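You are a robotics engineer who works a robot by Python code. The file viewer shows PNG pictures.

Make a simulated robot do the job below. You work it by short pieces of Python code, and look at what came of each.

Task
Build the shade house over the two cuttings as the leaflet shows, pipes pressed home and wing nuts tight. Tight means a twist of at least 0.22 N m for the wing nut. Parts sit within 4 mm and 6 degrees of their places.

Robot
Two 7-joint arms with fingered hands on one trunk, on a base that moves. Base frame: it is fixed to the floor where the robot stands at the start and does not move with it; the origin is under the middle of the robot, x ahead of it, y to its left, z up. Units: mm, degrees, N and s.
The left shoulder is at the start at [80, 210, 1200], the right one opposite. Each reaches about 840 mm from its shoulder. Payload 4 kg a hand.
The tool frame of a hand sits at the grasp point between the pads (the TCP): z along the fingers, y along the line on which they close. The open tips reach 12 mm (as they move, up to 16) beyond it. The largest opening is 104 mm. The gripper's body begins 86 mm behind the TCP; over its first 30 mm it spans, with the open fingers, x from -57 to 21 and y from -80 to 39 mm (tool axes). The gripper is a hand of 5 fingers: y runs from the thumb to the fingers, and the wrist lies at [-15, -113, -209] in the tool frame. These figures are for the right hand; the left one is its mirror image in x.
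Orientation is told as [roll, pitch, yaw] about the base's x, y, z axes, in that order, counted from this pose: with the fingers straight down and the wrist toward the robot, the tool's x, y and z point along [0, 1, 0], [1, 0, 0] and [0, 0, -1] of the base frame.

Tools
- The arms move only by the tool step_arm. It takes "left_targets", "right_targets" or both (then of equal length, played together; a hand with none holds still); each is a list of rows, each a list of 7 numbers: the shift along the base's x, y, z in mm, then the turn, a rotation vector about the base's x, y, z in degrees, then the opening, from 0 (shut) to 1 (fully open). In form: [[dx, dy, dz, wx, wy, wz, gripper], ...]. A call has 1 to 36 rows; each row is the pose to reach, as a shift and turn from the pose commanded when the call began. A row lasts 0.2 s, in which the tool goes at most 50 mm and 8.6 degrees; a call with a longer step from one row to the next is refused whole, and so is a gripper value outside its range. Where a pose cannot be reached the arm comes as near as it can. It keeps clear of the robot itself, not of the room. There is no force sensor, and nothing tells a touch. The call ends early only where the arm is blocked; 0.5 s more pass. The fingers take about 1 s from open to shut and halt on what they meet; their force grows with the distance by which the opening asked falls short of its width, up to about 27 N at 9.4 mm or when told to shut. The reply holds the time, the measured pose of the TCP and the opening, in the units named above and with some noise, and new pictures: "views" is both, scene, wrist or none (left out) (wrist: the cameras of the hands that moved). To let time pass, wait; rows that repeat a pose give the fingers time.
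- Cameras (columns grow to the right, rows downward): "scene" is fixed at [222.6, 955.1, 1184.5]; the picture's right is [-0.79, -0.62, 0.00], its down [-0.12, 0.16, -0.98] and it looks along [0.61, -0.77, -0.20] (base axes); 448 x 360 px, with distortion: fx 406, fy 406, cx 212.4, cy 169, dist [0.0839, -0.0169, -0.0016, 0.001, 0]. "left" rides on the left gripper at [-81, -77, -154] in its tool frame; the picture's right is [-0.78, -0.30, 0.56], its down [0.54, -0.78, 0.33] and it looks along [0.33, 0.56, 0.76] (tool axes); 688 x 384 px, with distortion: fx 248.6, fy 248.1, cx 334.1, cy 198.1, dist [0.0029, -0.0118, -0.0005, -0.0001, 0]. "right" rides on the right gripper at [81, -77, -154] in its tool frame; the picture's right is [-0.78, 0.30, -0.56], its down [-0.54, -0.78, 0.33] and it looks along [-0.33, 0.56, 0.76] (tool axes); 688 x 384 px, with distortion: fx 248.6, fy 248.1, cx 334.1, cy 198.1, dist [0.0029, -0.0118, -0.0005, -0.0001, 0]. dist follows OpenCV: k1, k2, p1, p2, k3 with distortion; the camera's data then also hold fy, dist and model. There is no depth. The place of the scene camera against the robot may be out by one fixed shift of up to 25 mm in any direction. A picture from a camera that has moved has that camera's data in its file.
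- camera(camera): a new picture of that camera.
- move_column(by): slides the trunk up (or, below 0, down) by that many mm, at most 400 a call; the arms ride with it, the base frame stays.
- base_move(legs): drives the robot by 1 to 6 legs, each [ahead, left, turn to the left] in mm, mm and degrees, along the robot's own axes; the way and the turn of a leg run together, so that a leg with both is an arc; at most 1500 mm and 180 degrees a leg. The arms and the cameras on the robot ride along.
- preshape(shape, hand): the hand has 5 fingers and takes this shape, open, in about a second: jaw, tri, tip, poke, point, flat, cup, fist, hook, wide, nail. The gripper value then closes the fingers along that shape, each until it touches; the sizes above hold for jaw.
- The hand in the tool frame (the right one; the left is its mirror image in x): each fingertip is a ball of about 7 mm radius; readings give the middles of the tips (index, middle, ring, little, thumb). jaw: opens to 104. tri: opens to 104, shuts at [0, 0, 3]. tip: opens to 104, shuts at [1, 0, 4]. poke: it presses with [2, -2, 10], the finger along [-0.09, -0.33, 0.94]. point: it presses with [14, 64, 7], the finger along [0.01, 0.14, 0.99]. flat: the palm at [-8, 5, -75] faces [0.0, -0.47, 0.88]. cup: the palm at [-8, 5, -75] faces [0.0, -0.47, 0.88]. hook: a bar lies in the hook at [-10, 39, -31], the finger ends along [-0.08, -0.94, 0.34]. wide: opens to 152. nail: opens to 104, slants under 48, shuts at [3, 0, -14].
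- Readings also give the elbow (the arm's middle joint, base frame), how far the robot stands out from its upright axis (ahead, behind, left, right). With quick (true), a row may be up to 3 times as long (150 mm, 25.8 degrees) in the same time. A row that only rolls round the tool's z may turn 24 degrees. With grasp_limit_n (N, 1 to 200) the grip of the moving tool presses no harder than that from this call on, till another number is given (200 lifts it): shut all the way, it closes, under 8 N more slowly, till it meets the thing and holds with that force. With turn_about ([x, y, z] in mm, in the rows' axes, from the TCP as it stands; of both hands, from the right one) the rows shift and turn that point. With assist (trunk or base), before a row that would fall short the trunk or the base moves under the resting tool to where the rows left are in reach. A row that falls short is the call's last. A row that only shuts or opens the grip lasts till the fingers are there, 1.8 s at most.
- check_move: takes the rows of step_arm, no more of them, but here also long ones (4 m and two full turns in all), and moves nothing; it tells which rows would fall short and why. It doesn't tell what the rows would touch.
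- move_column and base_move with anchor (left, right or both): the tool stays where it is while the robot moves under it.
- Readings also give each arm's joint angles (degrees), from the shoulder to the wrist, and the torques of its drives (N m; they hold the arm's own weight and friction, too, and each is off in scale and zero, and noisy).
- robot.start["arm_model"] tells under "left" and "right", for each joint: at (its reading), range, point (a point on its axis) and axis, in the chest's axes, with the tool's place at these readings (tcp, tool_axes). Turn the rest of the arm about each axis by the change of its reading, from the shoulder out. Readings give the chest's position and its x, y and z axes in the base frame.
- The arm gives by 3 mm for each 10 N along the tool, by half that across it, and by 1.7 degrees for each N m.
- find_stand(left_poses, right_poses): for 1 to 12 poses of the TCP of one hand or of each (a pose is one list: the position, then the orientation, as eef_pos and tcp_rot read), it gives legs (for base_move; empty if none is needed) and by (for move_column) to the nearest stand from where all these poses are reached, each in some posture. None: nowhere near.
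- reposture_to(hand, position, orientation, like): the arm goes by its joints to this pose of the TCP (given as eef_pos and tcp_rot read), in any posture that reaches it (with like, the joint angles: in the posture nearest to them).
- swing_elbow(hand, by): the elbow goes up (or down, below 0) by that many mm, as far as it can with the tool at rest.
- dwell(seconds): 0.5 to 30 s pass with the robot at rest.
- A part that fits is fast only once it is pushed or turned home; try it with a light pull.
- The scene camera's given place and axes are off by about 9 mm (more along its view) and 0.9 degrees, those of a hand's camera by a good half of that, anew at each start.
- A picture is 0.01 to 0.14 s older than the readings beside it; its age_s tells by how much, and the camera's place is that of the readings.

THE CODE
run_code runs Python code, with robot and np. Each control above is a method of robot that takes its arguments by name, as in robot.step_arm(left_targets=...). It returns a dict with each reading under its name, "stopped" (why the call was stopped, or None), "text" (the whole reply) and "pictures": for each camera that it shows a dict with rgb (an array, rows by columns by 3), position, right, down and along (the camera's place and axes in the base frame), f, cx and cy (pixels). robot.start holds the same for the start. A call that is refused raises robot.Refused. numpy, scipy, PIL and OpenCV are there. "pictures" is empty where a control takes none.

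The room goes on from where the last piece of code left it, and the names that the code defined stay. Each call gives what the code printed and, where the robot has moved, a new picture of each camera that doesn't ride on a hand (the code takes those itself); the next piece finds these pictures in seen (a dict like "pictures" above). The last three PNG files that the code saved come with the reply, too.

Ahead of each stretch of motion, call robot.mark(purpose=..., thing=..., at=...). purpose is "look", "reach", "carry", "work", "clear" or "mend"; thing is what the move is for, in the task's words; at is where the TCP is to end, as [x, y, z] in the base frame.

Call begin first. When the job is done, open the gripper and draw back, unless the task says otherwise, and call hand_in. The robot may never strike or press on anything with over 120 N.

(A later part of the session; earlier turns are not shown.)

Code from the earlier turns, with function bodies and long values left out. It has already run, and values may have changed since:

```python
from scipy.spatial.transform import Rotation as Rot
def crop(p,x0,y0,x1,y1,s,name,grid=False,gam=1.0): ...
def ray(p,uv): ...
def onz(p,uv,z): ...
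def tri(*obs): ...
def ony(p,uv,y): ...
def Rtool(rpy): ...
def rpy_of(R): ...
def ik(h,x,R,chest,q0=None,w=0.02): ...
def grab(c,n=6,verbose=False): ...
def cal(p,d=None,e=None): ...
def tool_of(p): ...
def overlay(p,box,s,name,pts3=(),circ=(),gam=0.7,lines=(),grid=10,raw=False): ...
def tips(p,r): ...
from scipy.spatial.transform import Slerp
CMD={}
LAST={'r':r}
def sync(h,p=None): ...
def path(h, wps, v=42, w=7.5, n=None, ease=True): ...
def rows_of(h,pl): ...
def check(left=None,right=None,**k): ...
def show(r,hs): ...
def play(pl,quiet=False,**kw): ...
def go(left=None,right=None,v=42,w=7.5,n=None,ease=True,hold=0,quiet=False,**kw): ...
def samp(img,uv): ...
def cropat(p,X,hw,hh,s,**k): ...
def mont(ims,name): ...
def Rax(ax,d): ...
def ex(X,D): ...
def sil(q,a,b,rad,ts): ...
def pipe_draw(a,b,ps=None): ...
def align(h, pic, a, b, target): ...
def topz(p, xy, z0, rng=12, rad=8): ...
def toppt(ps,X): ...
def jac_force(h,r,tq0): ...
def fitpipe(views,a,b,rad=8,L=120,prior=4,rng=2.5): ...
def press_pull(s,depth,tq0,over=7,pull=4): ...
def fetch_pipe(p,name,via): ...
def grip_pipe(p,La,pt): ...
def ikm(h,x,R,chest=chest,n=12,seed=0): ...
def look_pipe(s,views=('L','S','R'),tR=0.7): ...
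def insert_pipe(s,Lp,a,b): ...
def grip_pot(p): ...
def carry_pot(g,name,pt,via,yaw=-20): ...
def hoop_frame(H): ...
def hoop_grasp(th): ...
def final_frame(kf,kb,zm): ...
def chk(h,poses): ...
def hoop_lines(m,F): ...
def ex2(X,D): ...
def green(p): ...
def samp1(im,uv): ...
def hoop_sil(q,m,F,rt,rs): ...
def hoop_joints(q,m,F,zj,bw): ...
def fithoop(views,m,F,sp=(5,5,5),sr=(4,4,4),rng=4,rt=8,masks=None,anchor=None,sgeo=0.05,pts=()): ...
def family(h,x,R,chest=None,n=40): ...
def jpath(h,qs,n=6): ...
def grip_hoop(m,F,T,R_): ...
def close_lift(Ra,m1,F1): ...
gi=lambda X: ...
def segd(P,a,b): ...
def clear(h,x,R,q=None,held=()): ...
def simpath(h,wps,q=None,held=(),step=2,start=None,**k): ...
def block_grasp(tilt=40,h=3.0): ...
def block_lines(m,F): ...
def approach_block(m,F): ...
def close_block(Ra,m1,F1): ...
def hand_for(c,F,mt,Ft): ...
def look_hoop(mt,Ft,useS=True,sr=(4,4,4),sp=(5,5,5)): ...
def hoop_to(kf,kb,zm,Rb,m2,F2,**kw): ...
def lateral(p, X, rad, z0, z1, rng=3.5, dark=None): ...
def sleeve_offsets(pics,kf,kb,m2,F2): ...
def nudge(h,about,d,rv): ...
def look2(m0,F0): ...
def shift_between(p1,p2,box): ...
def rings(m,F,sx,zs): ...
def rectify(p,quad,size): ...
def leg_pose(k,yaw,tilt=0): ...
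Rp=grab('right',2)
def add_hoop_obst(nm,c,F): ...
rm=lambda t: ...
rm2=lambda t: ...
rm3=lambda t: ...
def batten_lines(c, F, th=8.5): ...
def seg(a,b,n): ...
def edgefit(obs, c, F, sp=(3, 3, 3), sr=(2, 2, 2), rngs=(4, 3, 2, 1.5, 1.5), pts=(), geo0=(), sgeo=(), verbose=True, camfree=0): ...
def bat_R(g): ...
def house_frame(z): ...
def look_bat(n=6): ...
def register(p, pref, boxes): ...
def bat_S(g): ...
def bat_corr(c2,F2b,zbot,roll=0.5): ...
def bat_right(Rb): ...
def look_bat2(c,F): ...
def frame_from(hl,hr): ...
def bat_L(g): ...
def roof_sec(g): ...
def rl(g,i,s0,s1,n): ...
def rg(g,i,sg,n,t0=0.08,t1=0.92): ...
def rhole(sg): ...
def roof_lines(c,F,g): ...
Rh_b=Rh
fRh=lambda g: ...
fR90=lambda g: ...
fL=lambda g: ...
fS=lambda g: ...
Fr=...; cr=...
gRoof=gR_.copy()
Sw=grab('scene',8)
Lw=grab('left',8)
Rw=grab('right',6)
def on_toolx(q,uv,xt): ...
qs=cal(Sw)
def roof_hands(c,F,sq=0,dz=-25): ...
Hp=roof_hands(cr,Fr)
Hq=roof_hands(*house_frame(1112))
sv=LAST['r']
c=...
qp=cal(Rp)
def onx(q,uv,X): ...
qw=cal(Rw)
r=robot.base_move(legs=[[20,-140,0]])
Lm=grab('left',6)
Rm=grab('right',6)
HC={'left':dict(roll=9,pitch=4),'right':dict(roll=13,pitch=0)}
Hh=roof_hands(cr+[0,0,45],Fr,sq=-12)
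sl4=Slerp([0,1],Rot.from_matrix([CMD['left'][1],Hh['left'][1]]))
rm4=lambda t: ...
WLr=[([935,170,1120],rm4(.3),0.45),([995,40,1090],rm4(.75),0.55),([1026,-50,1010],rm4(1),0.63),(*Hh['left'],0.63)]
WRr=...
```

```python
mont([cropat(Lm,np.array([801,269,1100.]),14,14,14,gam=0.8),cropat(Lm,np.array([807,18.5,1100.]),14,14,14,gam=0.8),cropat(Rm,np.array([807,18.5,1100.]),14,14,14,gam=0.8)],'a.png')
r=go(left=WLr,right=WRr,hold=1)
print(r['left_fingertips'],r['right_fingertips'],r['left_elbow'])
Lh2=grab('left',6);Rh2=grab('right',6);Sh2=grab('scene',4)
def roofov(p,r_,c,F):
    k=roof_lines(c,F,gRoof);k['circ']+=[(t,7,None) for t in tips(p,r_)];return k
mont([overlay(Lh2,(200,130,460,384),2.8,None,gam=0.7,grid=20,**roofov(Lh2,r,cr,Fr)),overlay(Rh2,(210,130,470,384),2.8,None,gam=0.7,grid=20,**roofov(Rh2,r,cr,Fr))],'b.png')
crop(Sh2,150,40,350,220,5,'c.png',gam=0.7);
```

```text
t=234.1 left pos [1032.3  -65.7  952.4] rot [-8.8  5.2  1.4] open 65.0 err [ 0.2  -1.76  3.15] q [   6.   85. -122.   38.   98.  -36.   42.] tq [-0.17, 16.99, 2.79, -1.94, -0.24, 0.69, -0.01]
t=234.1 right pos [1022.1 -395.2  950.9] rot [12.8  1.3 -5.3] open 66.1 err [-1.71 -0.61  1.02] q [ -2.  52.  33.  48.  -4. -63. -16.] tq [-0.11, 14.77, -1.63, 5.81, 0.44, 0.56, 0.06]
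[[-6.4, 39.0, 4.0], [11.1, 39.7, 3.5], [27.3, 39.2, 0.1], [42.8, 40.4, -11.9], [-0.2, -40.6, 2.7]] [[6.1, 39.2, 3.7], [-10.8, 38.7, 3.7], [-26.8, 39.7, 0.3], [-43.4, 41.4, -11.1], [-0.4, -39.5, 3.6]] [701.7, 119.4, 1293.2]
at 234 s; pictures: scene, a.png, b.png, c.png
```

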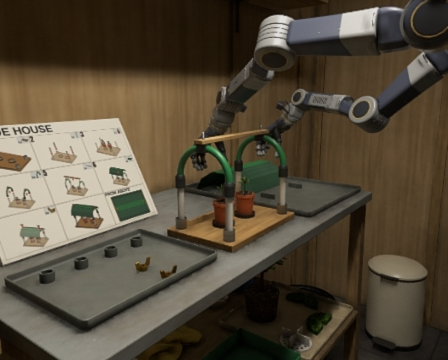

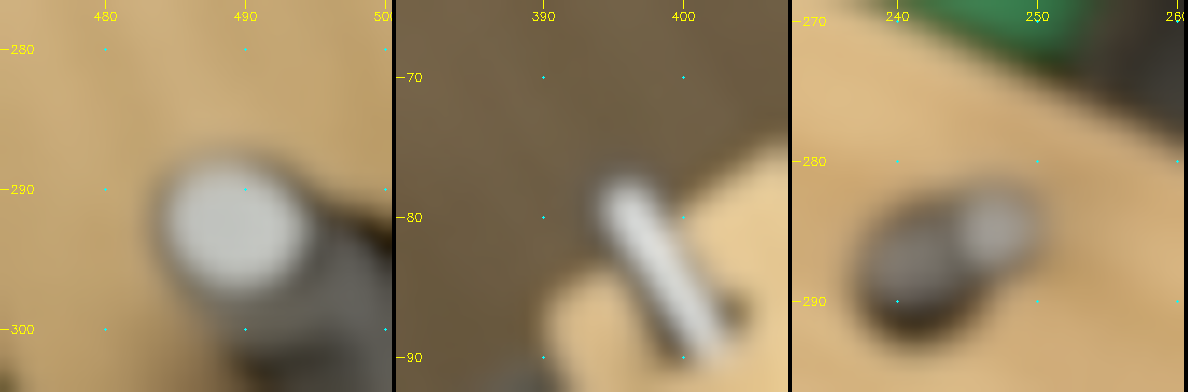

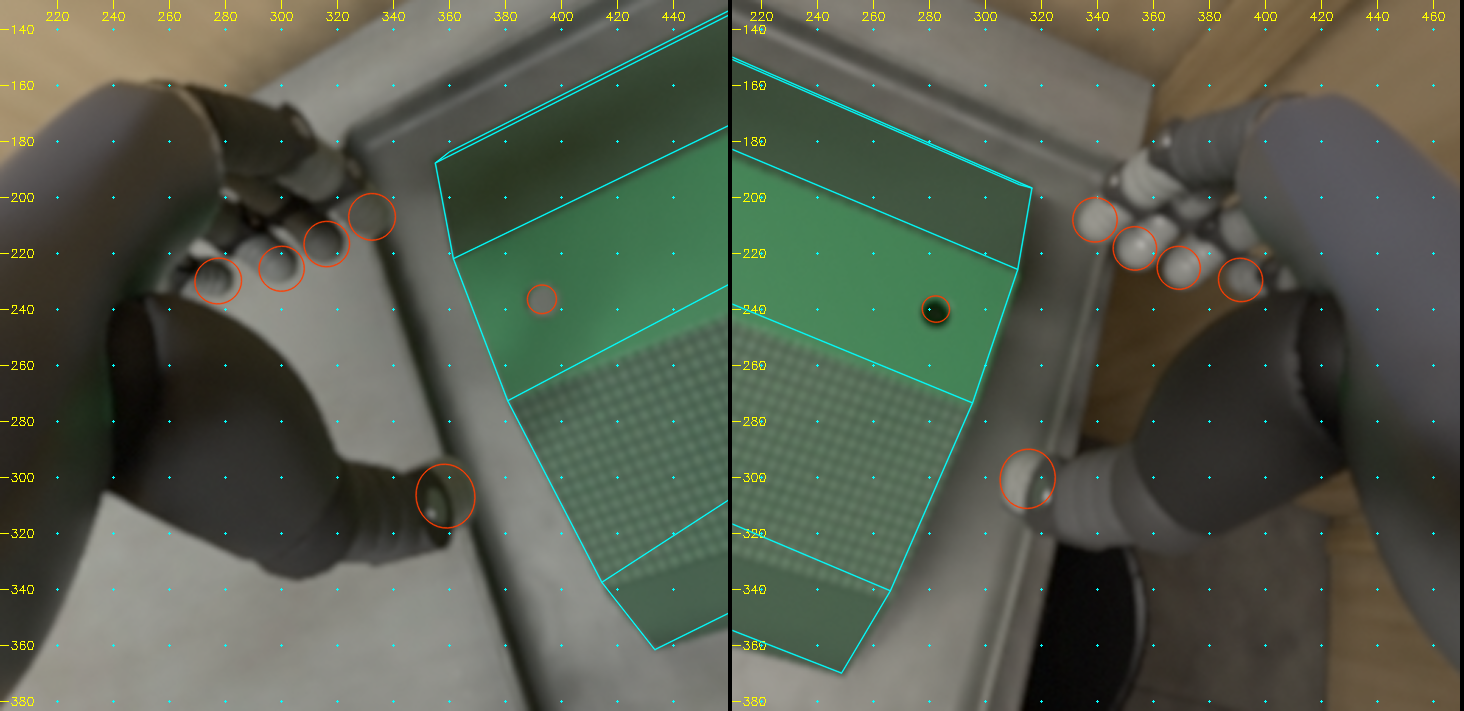

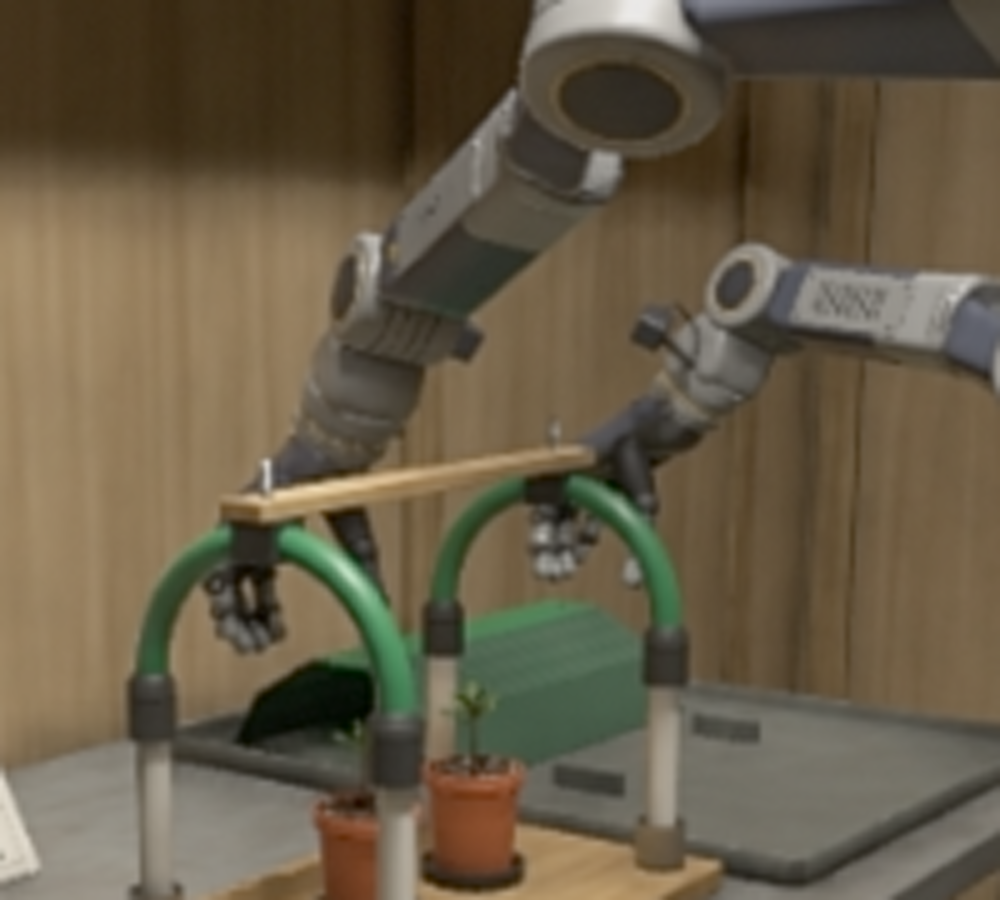

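```python
print('stud L',[onz(cal(Lm),(489.3,292.6),z) for z in (1102.6,1104)],'stud R',tri((cal(Lm),(395.6,78.5)),(cal(Rm),(247,284.8))),[onz(cal(Rm),(247,284.8),z) for z in (1102.6,1104)])
def f_end(sg):
    return lambda g:[rl(g,2,sg*140,sg*20,14),rl(g,3,sg*140,sg*20,14),rl(g,4,sg*140,sg*40,12),rl(g,1,sg*140,sg*20,12),rg(g,2,sg,8),rg(g,3,sg,6,0.55,0.95),rg(g,4,sg,5,0.1,0.7),rg(g,1,sg,4,0.05,0.4),rhole(sg)]
def roof_in_hand(h,p,c,F,verbose=False,sp=(4,4,4),sr=(3,2,2)):
    sg=1 if h=='left' else -1
    c1,F1,_=edgefit([(p,lambda g:f_end(sg)(gRoof))],c,F,sp=sp,sr=sr,verbose=verbose)
    return c1,F1
def gaps(h,p,r_,c1,F1):
    sg=1 if h=='left' else -1;tp=np.array(tips(p,r_));t=(tp-c1)@F1
    print(h,'hole',c1+sg*125*F1[:,0],'index',(sg*t[0,0]-gRoof[5]).round(1),t[0,1:].round(1),'thumb',(sg*t[4,0]-gRoof[5]).round(1),t[4,1:].round(1),'up',F1[:,2].round(3).tolist(),'yaw',np.degrees(np.arctan2(-F1[0,0],F1[1,0])).round(2))
def look_roof(cl,Fl,cr_,Fr_,r_,n=4,**k):
    Lp=grab('left',n);Rp_=grab('right',n)
    cl,Fl=roof_in_hand('left',Lp,cl,Fl,**k);cr_,Fr_=roof_in_hand('right',Rp_,cr_,Fr_,**k)
    gaps('left',Lp,r_,cl,Fl);gaps('right',Rp_,r_,cr_,Fr_)
    mont([overlay(Lp,(290,165,440,350),4.6,None,gam=0.6,grid=20,**roofov(Lp,r_,cl,Fl)),overlay(Rp_,(235,165,385,350),4.6,None,gam=0.6,grid=20,**roofov(Rp_,r_,cr_,Fr_))],'b.png')
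    return Lp,Rp_,cl,Fl,cr_,Fr_
cl,Fl=roof_in_hand('left',Lh2,cr,Fr,True);cr2,Fr2=roof_in_hand('right',Rh2,cr,Fr,True)
gaps('left',Lh2,r,cl,Fl);gaps('right',Rh2,r,cr2,Fr2)
OFF={h:tool_of(p)[0]-CMD[h][0] for h,p in (('left',Lh2),('right',Rh2))};print(OFF)
Hg=roof_hands(cr,Fr,sq=-4)
r=go(left=[(Hg['left'][0]-OFF['left']+[0,5,15],None),(Hg['left'][0]-OFF['left'],Hg['left'][1])],right=[(Hg['right'][0]-OFF['right']+[0,-5,15],None),(Hg['right'][0]-OFF['right'],Hg['right'][1])],v=18,hold=1)
Lp,Rp2,cl,Fl,cr2,Fr2=look_roof(cr,Fr,cr,Fr,r)
crop(grab('scene',3),150,40,350,220,5,'c.png',gam=0.7);
```

```text
stud L [array([ 800.24,  270.61, 1102.6 ]), array([ 800.08,  271.04, 1104.  ])] stud R (array([ 805.6,   18.4, 1100.5]), [0.4, 0.4]) [array([ 805.7 ,   18.87, 1102.6 ]), array([ 805.45,   19.18, 1104.  ])]
  v0 l0 n=14/14 mean -0.34;  v0 l1 n=10/14 mean 0.95;  v0 l2 n=12/12 mean -0.04;  v0 l3 n=12/12 mean 0.12;  v0 l4 n=8/8 mean 0.11;  v0 l5 n=6/6 mean -0.1;  v0 l6 n=5/5 mean -0.4;  v0 l7 n=4/4 mean 0.07;  v0 l8 n=17/17 mean -0.27;
 d [-0.88  2.29  3.31 -1.62 -0.53 -0.08] sd [0.17 0.27 0.64 0.21 0.33 0.14] geo [] []
  v0 l0 n=14/14 mean 0.8;  v0 l1 n=14/14 mean -0.78;  v0 l2 n=12/12 mean 0.14;  v0 l3 n=12/12 mean -0.4;  v0 l4 n=8/8 mean 0.1;  v0 l5 n=6/6 mean 0.0;  v0 l6 n=5/5 mean 0.29;  v0 l7 n=4/4 mean -0.87;  v0 l8 n=17/17 mean 0.09;
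 d [-0.3   3.27  2.83 -1.42  0.78  0.12] sd [0.16 0.35 0.8  0.23 0.42 0.19] geo [] []
left hole [1029.9  -105.43  930.64] index 15.7 [-40.6  12.6] thumb 18.0 [38.7 21.8] up [-0.02, -0.006, 1.0] yaw -1.62
right hole [1022.28 -354.72  931.28] index 14.8 [-41.7  15.1] thumb 16.1 [37.2 17. ] up [-0.016, 0.016, 1.0] yaw -1.43
{'left': array([ 0.39, -1.24,  1.56]), 'right': array([-0.53,  1.32,  0.97])}
t=235.3 left pos [1032.7  -73.2  903.7] rot [-8.8  5.2  1.5] open 65.0 err [ 1.21 -2.5   0.99] q [   3.   78. -120.   30.   97.  -33.   40.] tq [0.28, 17.3, 1.99, -1.49, -0.25, 0.83, 0.07]
t=235.3 right pos [1023.5 -388.1  905.3] rot [12.9  1.3 -5.3] open 66.1 err [-1.06 -0.19  1.41] q [ -2.  51.  33.  41.  -3. -56. -17.] tq [-0.44, 13.91, -1.18, 6.39, 0.52, 0.72, 0.02]
left hole [1030.14 -105.45  930.38] index 8.7 [-39.4 -34.4] thumb 10.9 [ 39.9 -25. ] up [-0.022, -0.011, 1.0] yaw -1.54
right hole [1025.15 -357.97  921.52] index 6.3 [-38.1 -23.1] thumb 7.4 [ 40.8 -19.1] up [-0.043, 0.005, 0.999] yaw -1.36
at 235 s; pictures: scene, b.png, c.png
```

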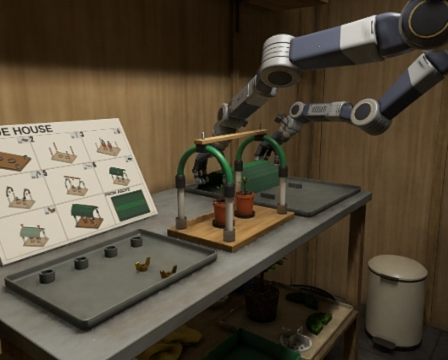

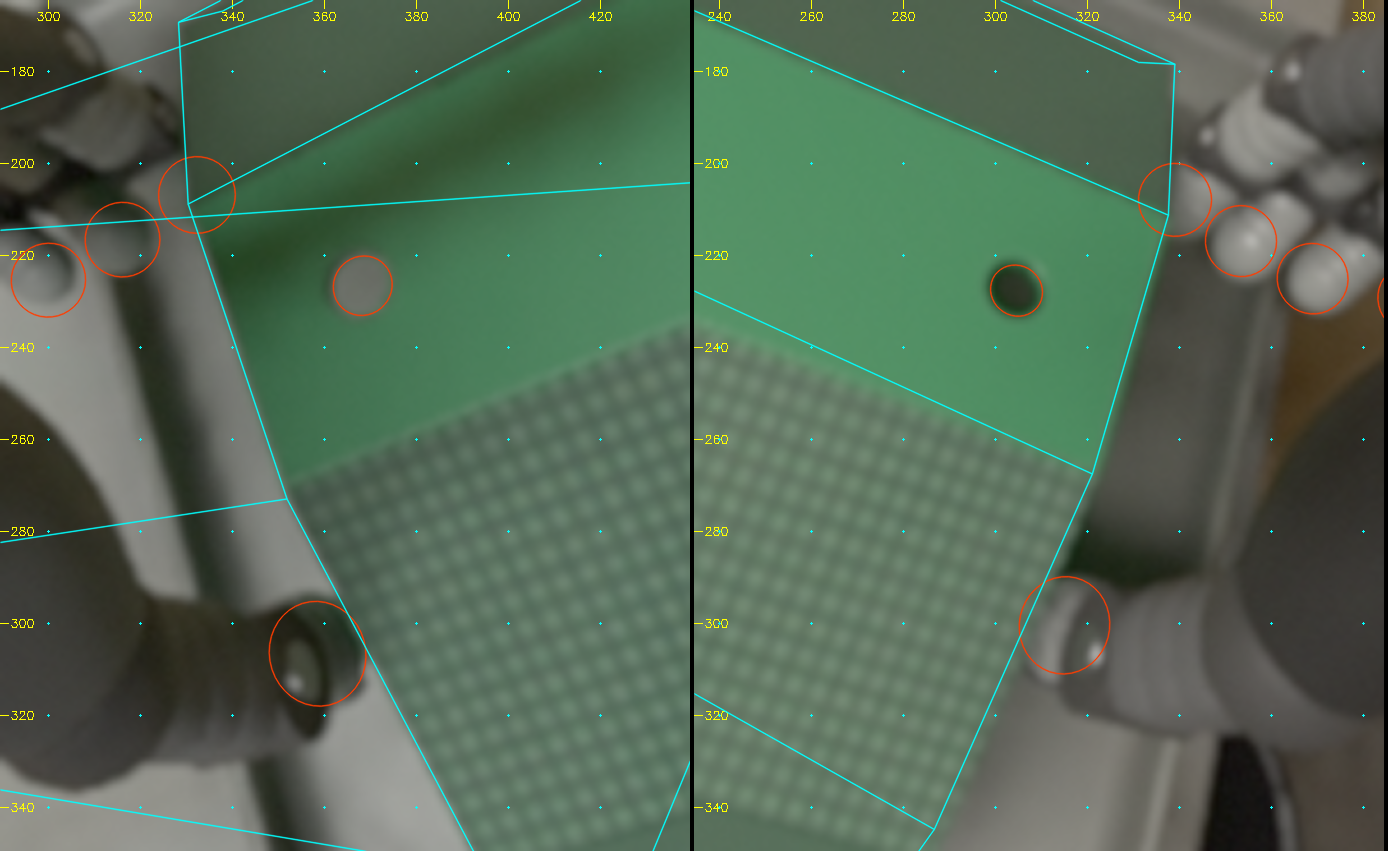

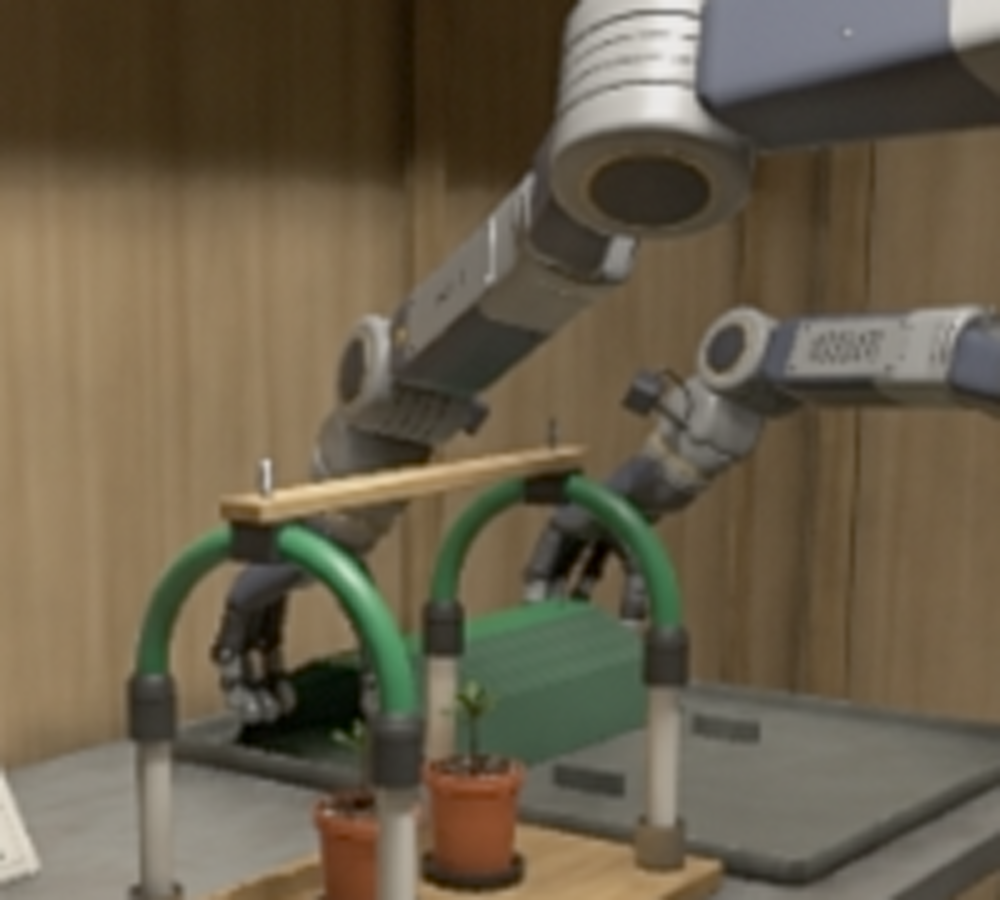

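```python
def f_end2(sg):
    def fn(g):
        G=list(g[:6]);a2=g[6];dz=g[7]
        sl=lambda i0,t0,t1,n:seg([sg*G[5],*( (1-t0)*np.array([i0*G[0],-dz])+t0*np.array([i0*G[1],-G[2]]))],[sg*G[5],*((1-t1)*np.array([i0*G[0],-dz])+t1*np.array([i0*G[1],-G[2]]))],n)
        return [seg([sg*140,-a2,0],[sg*20,-a2,0],14),seg([sg*140,a2,-1],[sg*20,a2,-1],14),rl(G,4,sg*140,sg*40,12),rl(G,1,sg*140,sg*20,12),rg(G,2,sg,8),sl(1,0.55,0.95,6),rg(G,4,sg,5,0.1,0.7),sl(-1,0.55,0.95,4),rhole(sg)]
    return fn
g0=list(gRoof)+[22.5,1.5]
cr3,Fr3,g3=edgefit([(Lh2,f_end2(1)),(Rh2,f_end2(-1)),(Lp,f_end2(1)),(Rp2,f_end2(-1)),(Rh_b,lambda g:fRh(g[:6]))],cr,Fr,sp=(2,2,2),sr=(0.2,0.2,0.5),geo0=g0,sgeo=(0.5,1,1,1,1,1,1.5,1.5),rngs=(4,3,2,2,1.5))
print(cr3,g3)
for h,p in (('left',Lp),('right',Rp2)):
    sg=1 if h=='left' else -1
    c1,F1,_=edgefit([(p,lambda g:f_end2(sg)(g3))],cr3,Fr3,sp=(2,2,0.3),sr=(0.1,0.1,0.5),verbose=True,rngs=(3,2,1.5))
    gaps(h,p,r,c1,F1)
mont([crop(Lp,310,170,400,340,5,None,gam=0.5,grid=10),crop(Rp2,280,170,370,340,5,None,gam=0.5,grid=10)],'a.png')
```

```text
v0 l0 n=14/14 mean 0.07;  v0 l1 n=14/14 mean 0.16;  v0 l2 n=12/12 mean -0.17;  v0 l3 n=12/12 mean 0.07;  v0 l4 n=8/8 mean 0.11;  v0 l5 n=6/6 mean 0.07;  v0 l6 n=5/5 mean -0.13;  v0 l7 n=4/4 mean 0.48;  v0 l8 n=17/17 mean -0.27;  v1 l0 n=14/14 mean 0.24;  v1 l1 n=14/14 mean -0.12;  v1 l2 n=12/12 mean 0.11;  v1 l3 n=12/12 mean 0.31;  v1 l4 n=8/8 mean -0.58;  v1 l5 n=6/6 mean 0.25;  v1 l6 n=5/5 mean 0.72;  v1 l7 n=1/4 mean 1.19;  v1 l8 n=17/17 mean 0.23;  v2 l0 n=14/14 mean 0.47;  v2 l1 n=10/14 mean 0.16;  v2 l2 n=11/12 mean 0.93;  v2 l3 n=12/12 mean 0.15;  v2 l4 n=8/8 mean 0.18;  v2 l5 n=6/6 mean -0.09;  v2 l6 n=5/5 mean -0.13;  v2 l7 n=4/4 mean 0.6;  v2 l8 n=17/17 mean -0.16;  v3 l0 n=3/14 mean 1.58;  v3 l1 n=12/14 mean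 0.01;  v3 l2 n=11/12 mean 0.11;  v3 l3 n=1/12 mean 1.47;  v3 l4 n=7/8 mean 0.7;  v3 l5 n=2/6 mean -1.14;  v3 l6 n=0/5 mean None;  v3 l7 n=3/4 mean 0.56;  v3 l8 n=12/17 mean 0.91;  v4 l0 n=20/20 mean -0.01;  v4 l1 n=20/20 mean 0.03;  v4 l2 n=20/20 mean 0.01;  v4 l3 n=20/20 mean 0.05;  v4 l4 n=8/8 mean 0.15;  v4 l5 n=8/8 mean 0.53;  v4 l6 n=8/8 mean 0.21;
 d [-0.82  2.16  3.22 -1.26  0.1  -0.36] sd [0.09 0.11 0.22 0.11 0.09 0.03] geo [ 23.27  72.53  30.17  97.81  72.61 145.05  21.81   1.12] [0.27 0.1  0.22 0.38 0.6  0.09 0.09 1.19]
[1026.49 -230.32  929.68] [ 23.27  72.53  30.17  97.81  72.61 145.05  21.81   1.12]
  v0 l0 n=14/14 mean -0.17;  v0 l1 n=10/14 mean 0.81;  v0 l2 n=12/12 mean -0.01;  v0 l3 n=12/12 mean 0.01;  v0 l4 n=8/8 mean 0.4;  v0 l5 n=6/6 mean -0.23;  v0 l6 n=5/5 mean -0.39;  v0 l7 n=4/4 mean 0.13;  v0 l8 n=17/17 mean -0.12;
 d [ 0.23 -0.85 -0.2   0.1  -0.02  0.27] sd [0.13 0.21 0.23 0.12 0.09 0.11] geo [] []
left hole [1030.9  -105.17  929.03] index 8.9 [-38.9 -32.2] thumb 11.0 [ 40.4 -23.6] up [-0.012, 0.004, 1.0] yaw -1.63
  v0 l0 n=14/14 mean 0.36;  v0 l1 n=11/14 mean -0.97;  v0 l2 n=12/12 mean -0.1;  v0 l3 n=12/12 mean 0.05;  v0 l4 n=8/8 mean -0.12;  v0 l5 n=5/6 mean 0.23;  v0 l6 n=5/5 mean 0.33;  v0 l7 n=3/4 mean 0.28;  v0 l8 n=17/17 mean -0.02;
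 d [-1.48  1.01 -2.59  0.23 -0.02  0.62] sd [0.13 0.24 0.3  0.17 0.1  0.12] geo [] []
right hole [1022.66 -356.74  927.55] index 7.6 [-41.2 -27.9] thumb 8.5 [ 37.7 -26.4] up [-0.01, 0.004, 1.0] yaw -1.29
at 235 s; pictures: a.png
```

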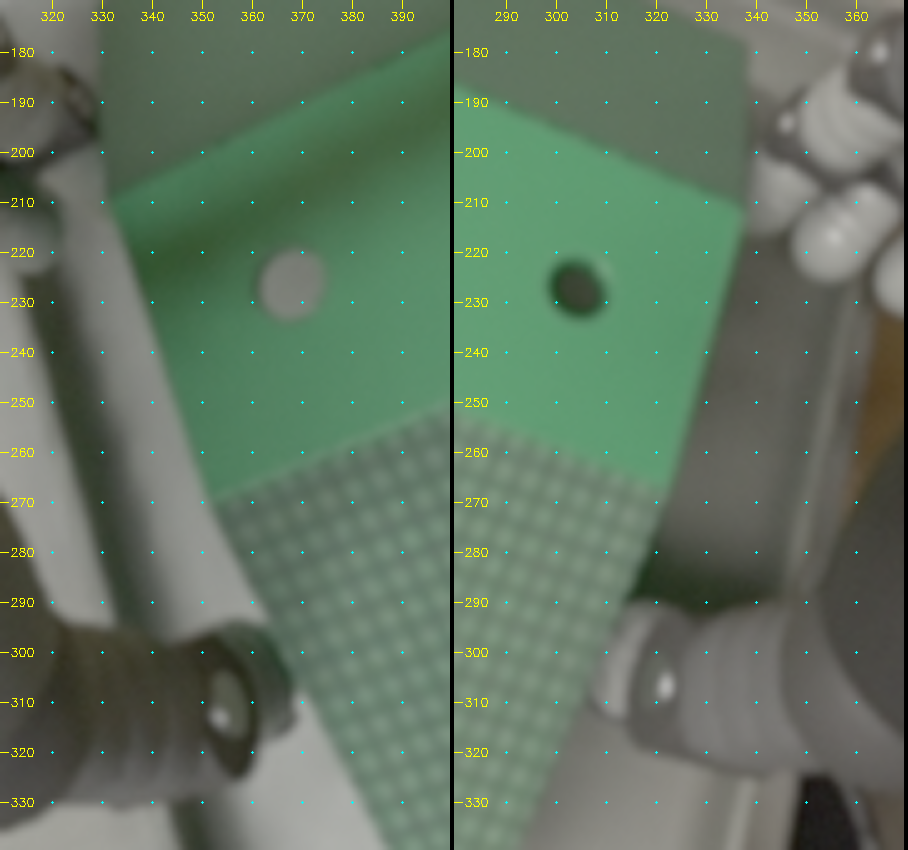

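```python
gRoof=np.array(g3[:6]);g3_=g3.copy()
tqL=np.array(r['left_joint torques']);tqR=np.array(r['right_joint torques'])
ax=Fr[:,0]
r=go(left=[(CMD['left'][0]-ax*10.5,None)],right=[(CMD['right'][0]+ax*9.5,None)],n=4,hold=1)
print(jac_force('left',r,tqL),jac_force('right',r,tqR));print(r['left_fingertips'],r['right_fingertips'])
def look_roof(cl,Fl,cr_,Fr_,r_,n=4,sp=(3,3,0.5),sr=(0.3,0.3,1),rngs=(4,3,2,1.5)):
    out=[]
    for h,c,F in (('left',cl,Fl),('right',cr_,Fr_)):
        p=grab(h,n);sg=1 if h=='left' else -1
        c1,F1,_=edgefit([(p,lambda g:f_end2(sg)(g3_))],c,F,sp=sp,sr=sr,verbose=False,rngs=rngs);gaps(h,p,r_,c1,F1);out+=[p,c1,F1]
    kk=lambda p,c,F:dict(lines=[c+l@F.T for l in f_end2(1 if p['cam']=='left' else -1)(g3_)],circ=[(t,7,None) for t in tips(p,r_)])
    mont([overlay(out[0],(300,165,440,350),4.6,None,gam=0.55,grid=20,**kk(*out[:3])),overlay(out[3],(240,165,380,350),4.6,None,gam=0.55,grid=20,**kk(*out[3:]))],'b.png')
    return out
Lp,cl,Fl,Rp2,cr2,Fr2=look_roof(cr3-[0,0,1],Fr3,cr3-[0,0,1],Fr3,r)
```

```text
t=236.7 left pos [1031.9  -80.1  904.9] rot [-8.5  5.2  2.1] open 64.5 err [0.69 1.1  2.17] q [   1.   78. -120.   29.   96.  -34.   41.] tq [-4.5, 17.08, 3.67, 0.58, 0.6, 1.66, 0.18]
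t=236.7 right pos [1024.2 -381.7  905.2] rot [12.8  1.4 -5.6] open 66.0 err [-0.61 -3.29  1.33] q [ -3.  50.  33.  42.  -3. -56. -16.] tq [-4.45, 14.36, -1.9, 4.81, 1.63, -0.03, 0.16]
[ 1.42 -7.55 -1.22] [0.08 6.6  0.28]
[[-5.6, 39.7, 5.1], [11.1, 39.7, 3.5], [27.3, 39.2, 0.1], [42.8, 40.4, -11.9], [1.6, -39.7, 2.8]] [[5.5, 39.7, 4.2], [-10.7, 40.1, 4.0], [-26.8, 39.7, 0.3], [-43.4, 41.4, -11.1], [-1.4, -40.5, 2.8]]
left hole [1031.15 -106.37  928.35] index 3.2 [-39.3 -32.8] thumb 5.2 [ 39.9 -23.8] up [-0.006, 0.003, 1.0] yaw -1.99
right hole [1023.01 -355.96  930.56] index 1.1 [-42.1 -28.8] thumb 2.8 [ 38.4 -26.4] up [-0.008, 0.005, 1.0] yaw -1.65
at 237 s; pictures: scene, b.png
```

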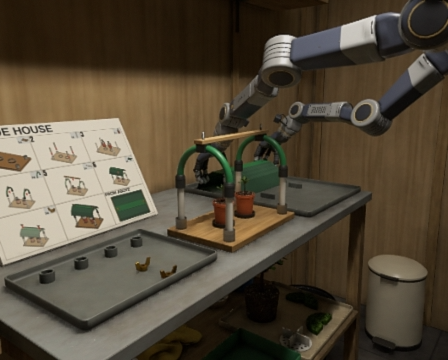

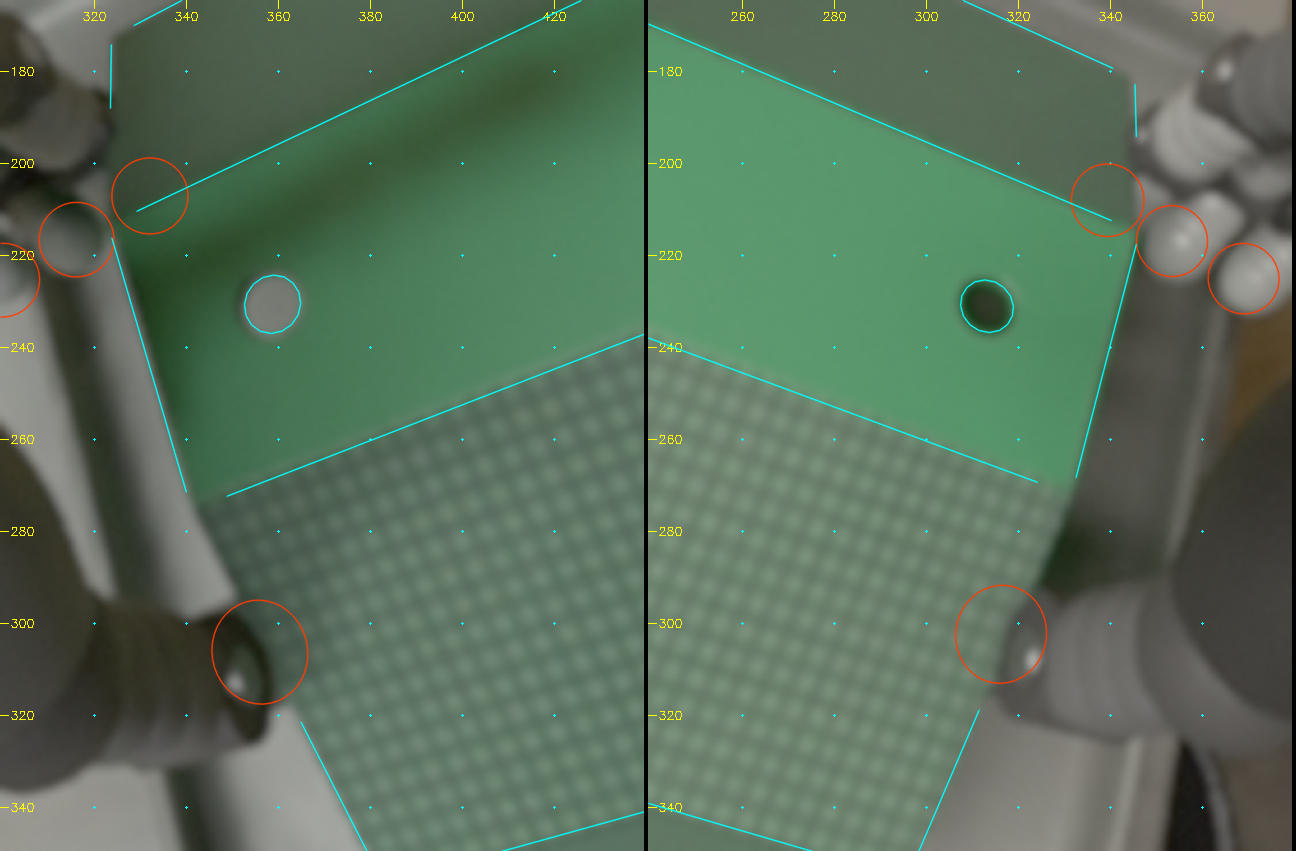

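```python
robot.mark(purpose='carry',thing='roof',at=[804,144,1068])
Lg,Rg=Lp,Rp2;rg_=r
r=robot.move_column(by=25);LAST['r']=r
for h in CMD: CMD[h][0]=CMD[h][0]+[0,0,25]
show(r,['left','right']);print(r['chest position']);print(jac_force('left',r,tqL),jac_force('right',r,tqR))
Lp,cl,Fl,Rp2,cr2,Fr2=look_roof(cl+[0,0,25],Fl,cr2+[0,0,25],Fr2,r,sp=(3,3,2),sr=(1,1,1))
print(shift_between(Lg,Lp,(345,215,375,245)),shift_between(Rg,Rp2,(298,215,328,245)))
crop(grab('scene',3),170,110,320,220,6,'c.png',gam=0.7);
```

```text
t=237.7 left pos [1032.8  -78.5  929.2] rot [-8.4  5.2  2.1] open 69.9 err [1.59 2.7  1.47] q [   2.   78. -122.   29.   98.  -33.   41.] tq [-4.67, 17.38, 3.88, 1.14, 0.67, 1.79, 0.26]
t=237.7 right pos [1024.1 -382.7  929.1] rot [12.8  1.2 -5.7] open 64.4 err [-0.71 -4.29  0.23] q [ -3.  50.  34.  42.  -4. -56. -16.] tq [-5.02, 15.06, -1.87, 4.42, 1.89, -0.34, 0.23]
[329.6, -138.9, 1333.8]
[-0.32 -7.64  0.38] [-0.29  7.78  1.2 ]
left hole [1031.09 -104.93  952.29] index 4.4 [-40.5 -31.4] thumb 4.3 [ 39.8 -23.4] up [0.003, 0.008, 1.0] yaw -1.93
right hole [1022.96 -355.92  954.34] index 1.4 [-42.9 -28. ] thumb 2.2 [ 37.9 -27.7] up [0.002, 0.009, 1.0] yaw -1.71
[1.6399999856948853, -0.10999999940395355] [-1.2300000190734863, -0.18000000715255737]
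at 238 s; pictures: scene, b.png, c.png
```

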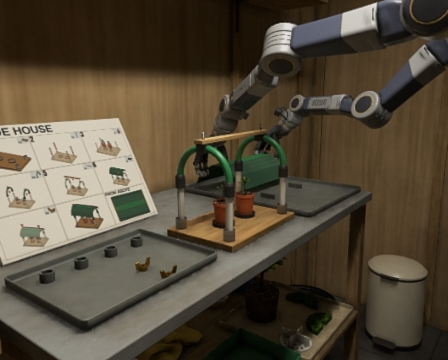

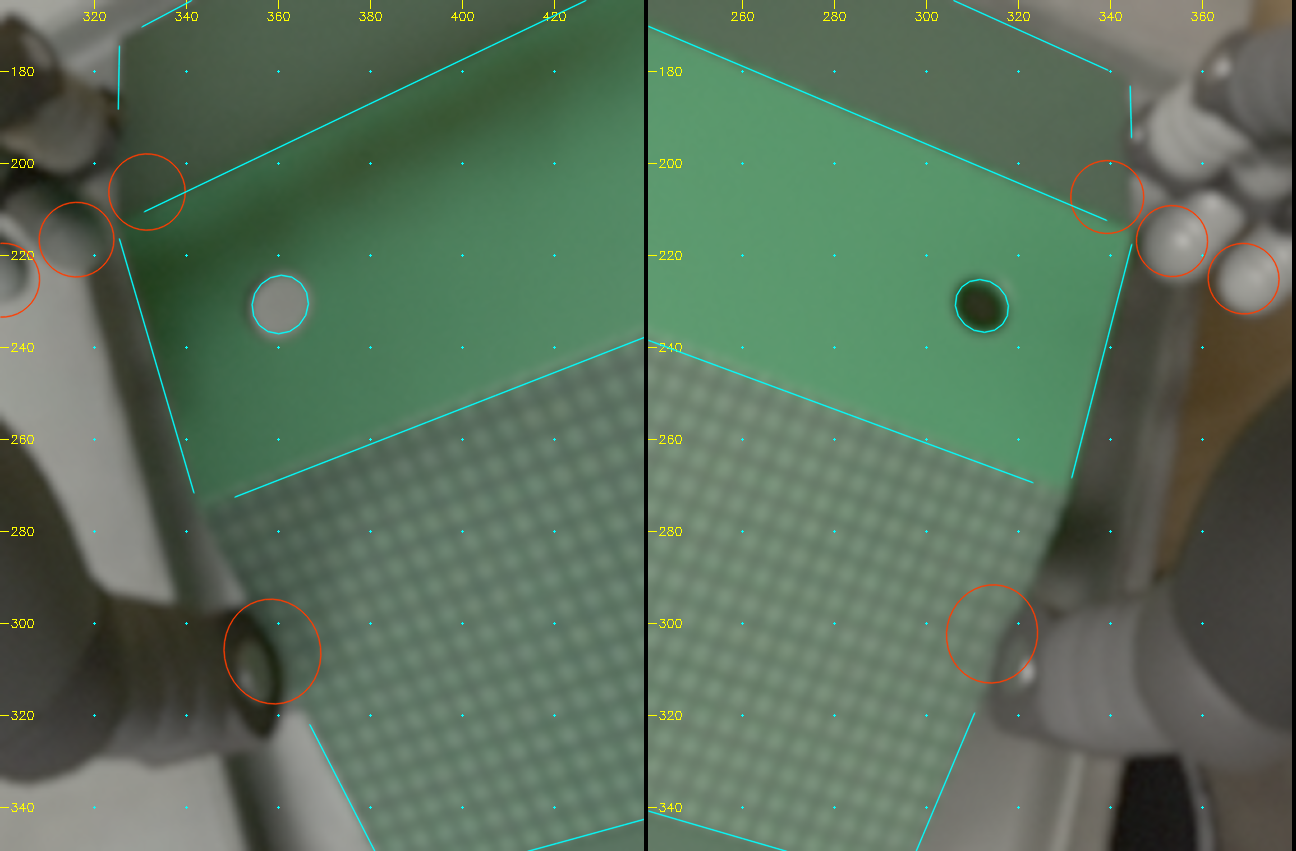

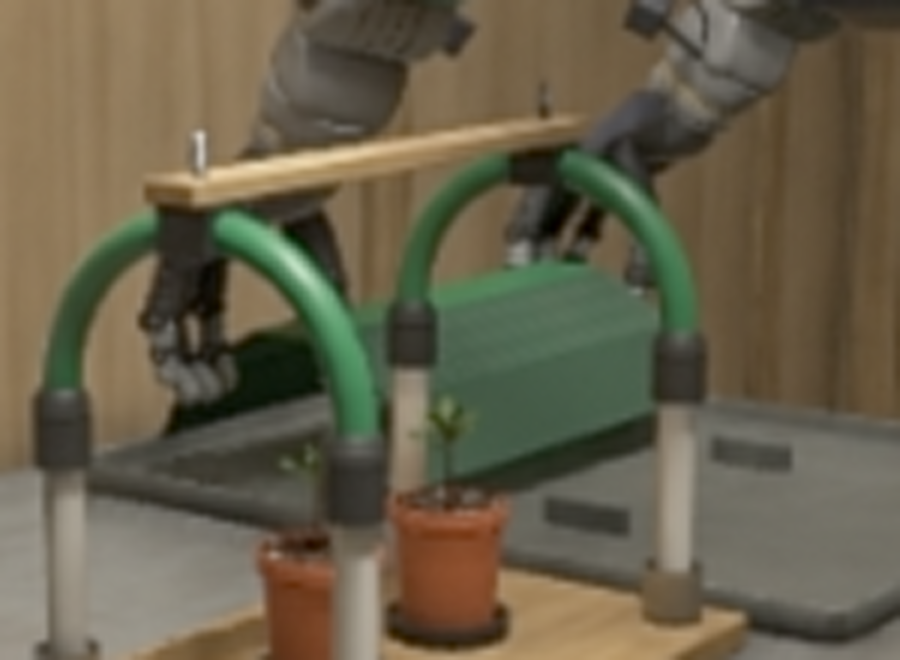

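```python
r=robot.move_column(by=105);LAST['r']=r
for h in CMD: CMD[h][0]=CMD[h][0]+[0,0,105]
show(r,['left','right']);print(r['chest position'],r['trunk travel left (down, up)']);print(jac_force('left',r,tqL),jac_force('right',r,tqR),r['left_fingertips'],r['right_fingertips'])
Lprev,Rprev=Lp,Rp2
Lp,cl,Fl,Rp2,cr2,Fr2=look_roof(cl+[0,0,105],Fl,cr2+[0,0,105],Fr2,r,sp=(3,3,2),sr=(1,1,1))
print(shift_between(Lprev,Lp,(345,215,375,245)),shift_between(Rprev,Rp2,(298,215,328,245)))
hL=cl+125*Fl[:,0];hR=cr2-125*Fr2[:,0];rc=(hL+hR)/2;ryaw=np.degrees(np.arctan2(-(hL-hR)[0],(hL-hR)[1]));print(rc,ryaw)
STL=np.array([800.4,269.6,1103.5]);STR=np.array([805.7,19.0,1103.5]);hc,hF=house_frame(1128);hyaw=np.degrees(np.arctan2(-hF[0,0],hF[1,0]));print(hc,hyaw)
def rigid(rc,wps,v=30,sq=0):
    # wps: (centre, yaw change) of the roof; both hands ride rigidly with it, closing in by sq each
    sv=CMD['right'];CMD['right']=[np.array(rc,float),np.eye(3),0.0]
    pl=path('right',[(p,Rax('z',a),0.0) for p,a in wps],v=v);CMD['right']=sv
    d=CMD['left'][0]-CMD['right'][0];d/=np.linalg.norm(d);N=len(pl)
    return {h:[(p+R_@(CMD[h][0]-rc-s*d*sq*(i+1)/N),R_@CMD[h][1],CMD[h][2]) for i,(p,R_,g) in enumerate(pl)] for h,s in (('left',1),('right',-1))}
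dy=hyaw-ryaw
PL=rigid(rc,[([975,-225,1110],dy*0.2),([885,-205,1138],dy*0.5),([820,-135,1142],dy*0.9),([806,-10,1140],dy),(hc+[0,-25,8],dy),(hc,dy)],v=32,sq=0.7)
for h in PL:
    q=np.array(r[h+'_joint angles']);ch=np.array(r['chest position'])
    for i,(x,R,g) in enumerate(PL[h]):
        q,e,er,el=ik(h,x,R,ch,q)
        if i%3==0 or i==len(PL[h])-1: c=clear(h,x,R,q);print(h,i,x.round(),q.round(),round(e),el.round(),round(c[0]),c[1:])
print(robot.check_move(**{h+'_targets':rows_of(h,PL[h]) for h in PL})['text'])
```

```text
t=239.6 left pos [1033.6  -78.8 1033.5] rot [-8.5  5.2  2.3] open 60.4 err [2.39 2.4  0.77] q [   2.   79. -123.   29.   98.  -33.   42.] tq [-4.06, 16.98, 3.69, 0.57, 0.57, 1.59, 0.15]
t=239.6 right pos [1023.9 -383.7 1033.7] rot [12.6  1.3 -5.6] open 65.0 err [-0.91 -5.29 -0.17] q [ -3.  50.  34.  43.  -4. -56. -16.] tq [-4.62, 15.34, -1.75, 4.79, 1.67, -0.06, 0.31]
[328.6, -138.6, 1436.7] [-814.0, 26.0]
[ 0.58 -6.84 -0.79] [0.51 6.97 1.19] [[-4.2, 38.0, 4.6], [11.3, 39.7, 4.1], [27.3, 39.2, 0.1], [42.9, 42.4, -11.6], [1.9, -37.4, 2.1]] [[6.1, 40.4, 3.8], [-10.7, 40.1, 4.0], [-26.8, 39.7, 0.3], [-43.4, 41.4, -11.1], [-0.2, -40.9, 3.4]]
left hole [1029.2  -106.52 1057.55] index 4.4 [-39.5 -32.5] thumb 5.8 [ 35.7 -23.8] up [-0.001, -0.001, 1.0] yaw -1.6
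right hole [1022.02 -354.63 1058.8 ] index 2.0 [-43.5 -28.7] thumb 2.8 [ 38.  -27.4] up [-0.003, 0.005, 1.0] yaw -1.58
[0.009999999776482582, 1.659999966621399] [-0.47999998927116394, -0.05999999865889549]
[1025.61 -230.57 1058.18] -1.6578749154769914
[ 803.05  144.3  1128.  ] 1.2115816747455703
left 0 [1020.  -81. 1049.] [   4.   82. -125.   37.   96.  -33.   47.] 0 [ 702.  108. 1406.] 136 ('hand8', 'hA7')
left 3 [ 945.  -71. 1099.] [  13.   98. -132.   70.   81.  -32.   77.] 0 [ 689.  153. 1493.] 109 ('hand8', 'batten')
left 6 [ 860.  -40. 1115.] [  24.  105. -132.   94.   61.  -35.  100.] 0 [ 661.  199. 1530.] 51 ('hand9', 'batten')
left 9 [ 814.   37. 1116.] [  40.  108. -133.  106.   50.  -31.  104.] 0 [ 613.  260. 1545.] 30 ('hand10', 'hAstud')
left 12 [ 805.  130. 1115.] [  51.  112. -140.  105.   48.  -16.   97.] 0 [ 567.  288. 1566.] 25 ('hand10', 'batten')
left 15 [ 802.  221. 1113.] [  67.  107. -134.   96.   91.  -14.   38.] 0 [ 504.  335. 1539.] 23 ('hand10', 'batten')
left 18 [ 801.  293. 1103.] [  78.   95. -122.   85.  106.  -26.    6.] 0 [ 450.  365. 1476.] 18 ('hand10', 'batten')
right 0 [1014. -378. 1050.] [ -5.  49.  34.  48.  -4. -60. -15.] 0 [ 621. -320. 1229.] 181 ('hand10', 'table')
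right 3 [ 943. -368. 1100.] [-12.  39.  35.  75.  -1. -77. -14.] 0 [ 577. -300. 1194.] 231 ('hand10', 'table')
right 6 [ 863. -337. 1116.] [-21.  26.  36.  97.   2. -86.  -8.] 0 [ 513. -296. 1161.] 247 ('hand10', 'table')
right 9 [ 821. -259. 1118.] [-34.  18.  32. 106.  -1. -85.   7.] 0 [ 465. -298. 1147.] 245 ('hand10', 'batten')
right 12 [ 813. -167. 1116.] [-44.  20.  26. 103. -10. -83.  22.] 0 [ 461. -284. 1149.] 154 ('hand10', 'batten')
right 15 [ 810.  -75. 1114.] [-52.  27.  20.  93. -19. -81.  35.] 0 [ 473. -253. 1160.] 71 ('hand10', 'batten')
right 18 [ 810.   -3. 1104.] [-57.  33.  17.  80. -25. -77.  44.] 0 [ 483. -223. 1176.] 19 ('hand10', 'batten')
every row is in reach
left fingertips at the last pose, as now bent (base frame): [[839.0, 290.0, 1098.0], [839.0, 305.0, 1095.0], [839.0, 321.0, 1097.0], [840.0, 339.0, 1106.0], [764.0, 290.0, 1104.0]]
right fingertips at the last pose, as now bent (base frame): [[849.0, 2.0, 1101.0], [848.0, -15.0, 1097.0], [847.0, -31.0, 1097.0], [848.0, -49.0, 1106.0], [768.0, 0.0, 1102.0]]
at 240 s; pictures: scene, b.png
```

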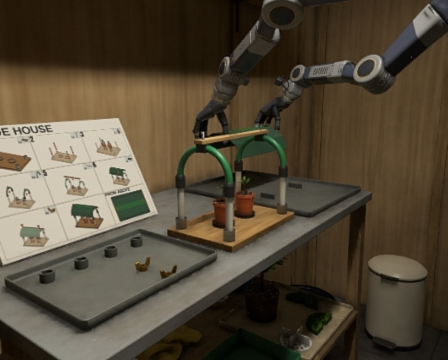

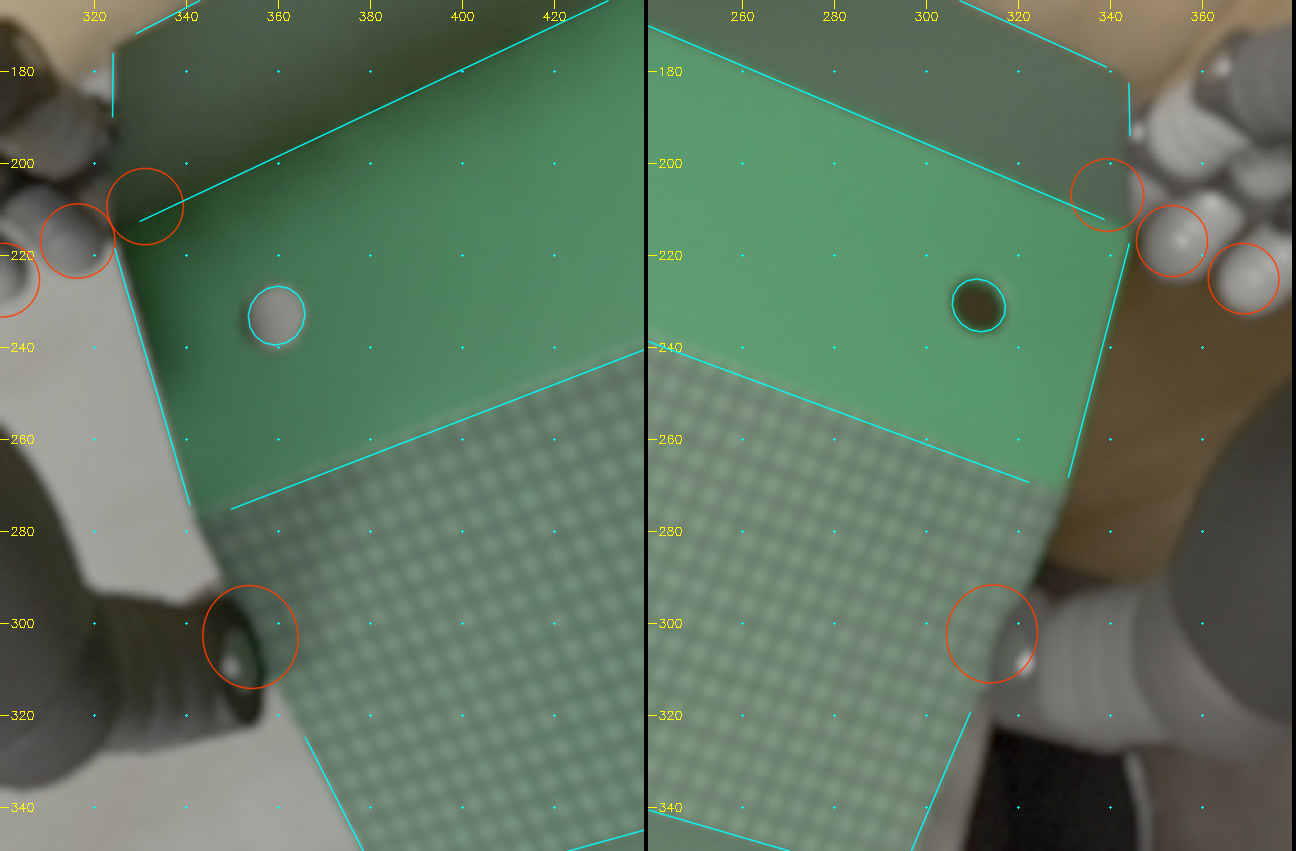

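```python
PL=rigid(rc,[([975,-225,1110],dy*0.2),([885,-205,1138],dy*0.55),([825,-170,1141],dy*0.9),([803.5,-135,1141],dy)],v=30,sq=0.5)
print(len(PL['left']),robot.check_move(**{h+'_targets':rows_of(h,PL[h]) for h in PL})['text'][:80])
x_before={h:tool_of(p) for h,p in (('left',Lp),('right',Rp2))}
inhand={'left':(x_before['left'][1].T@(cl-x_before['left'][0]),x_before['left'][1].T@Fl),'right':(x_before['right'][1].T@(cr2-x_before['right'][0]),x_before['right'][1].T@Fr2)}
r=play(PL)
print(r['left_fingertips'],r['right_fingertips'])
def look_roof2(r_,n=4):
    out=[]
    for h in ('left','right'):
        p=grab(h,n);sg=1 if h=='left' else -1;x,R=tool_of(p)
        c1,F1,_=edgefit([(p,lambda g:f_end2(sg)(g3_))],x+R@inhand[h][0],R@inhand[h][1],sp=(3,3,1),sr=(1,0.5,1),verbose=False,rngs=(4,3,2,1.5));gaps(h,p,r_,c1,F1);out+=[p,c1,F1]
        inhand[h]=(R.T@(c1-x),R.T@F1)
    kk=lambda p,c,F:dict(lines=[c+l@F.T for l in f_end2(1 if p['cam']=='left' else -1)(g3_)],circ=[(t,7,None) for t in tips(p,r_)],pts3=[STL,STR])
    mont([overlay(out[0],(280,165,440,350),4.2,None,gam=0.55,grid=20,**kk(*out[:3])),overlay(out[3],(240,165,400,350),4.2,None,gam=0.55,grid=20,**kk(*out[3:]))],'b.png')
    return out
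Lp,cl,Fl,Rp2,cr2,Fr2=look_roof2(r)
```

```text
11 every row is in reach
left fingertips at the last pose, as now bent (base frame)
t=242.3 left pos [ 802.3   16.3 1117.2] rot [-8.5  5.1  5.1] open 62.2 err [0.67 2.33 1.64] q [  40.  103. -127.  109.   48.  -41.  104.] tq [-3.03, 9.88, 5.92, 1.19, -0.51, 1.53, 0.05]
t=242.3 right pos [ 807.6 -285.8 1117.2] rot [12.6  1.2 -3.3] open 59.4 err [-2.5  -3.61  0.51] q [-30.  15.  33. 110.   3. -86.   4.] tq [-3.21, 8.13, -3.33, 5.21, 1.66, 0.52, 0.21]
[[-4.5, 39.2, 3.3], [11.2, 40.2, 4.0], [27.3, 39.2, 0.1], [42.9, 42.4, -11.6], [1.3, -38.7, 1.2]] [[4.2, 36.9, 4.6], [-11.1, 39.4, 4.0], [-26.8, 39.7, 0.3], [-43.4, 41.4, -11.1], [-2.4, -36.2, 2.6]]
left hole [ 799.07  -10.09 1140.82] index 4.3 [-40.4 -30.7] thumb 4.7 [ 37.2 -22. ] up [-0.006, 0.003, 1.0] yaw 0.84
right hole [ 803.77 -260.5  1140.92] index 1.8 [-41.7 -29.7] thumb 3.3 [ 31.7 -27. ] up [-0.008, 0.002, 1.0] yaw 0.99
at 242 s; pictures: scene, b.png
```

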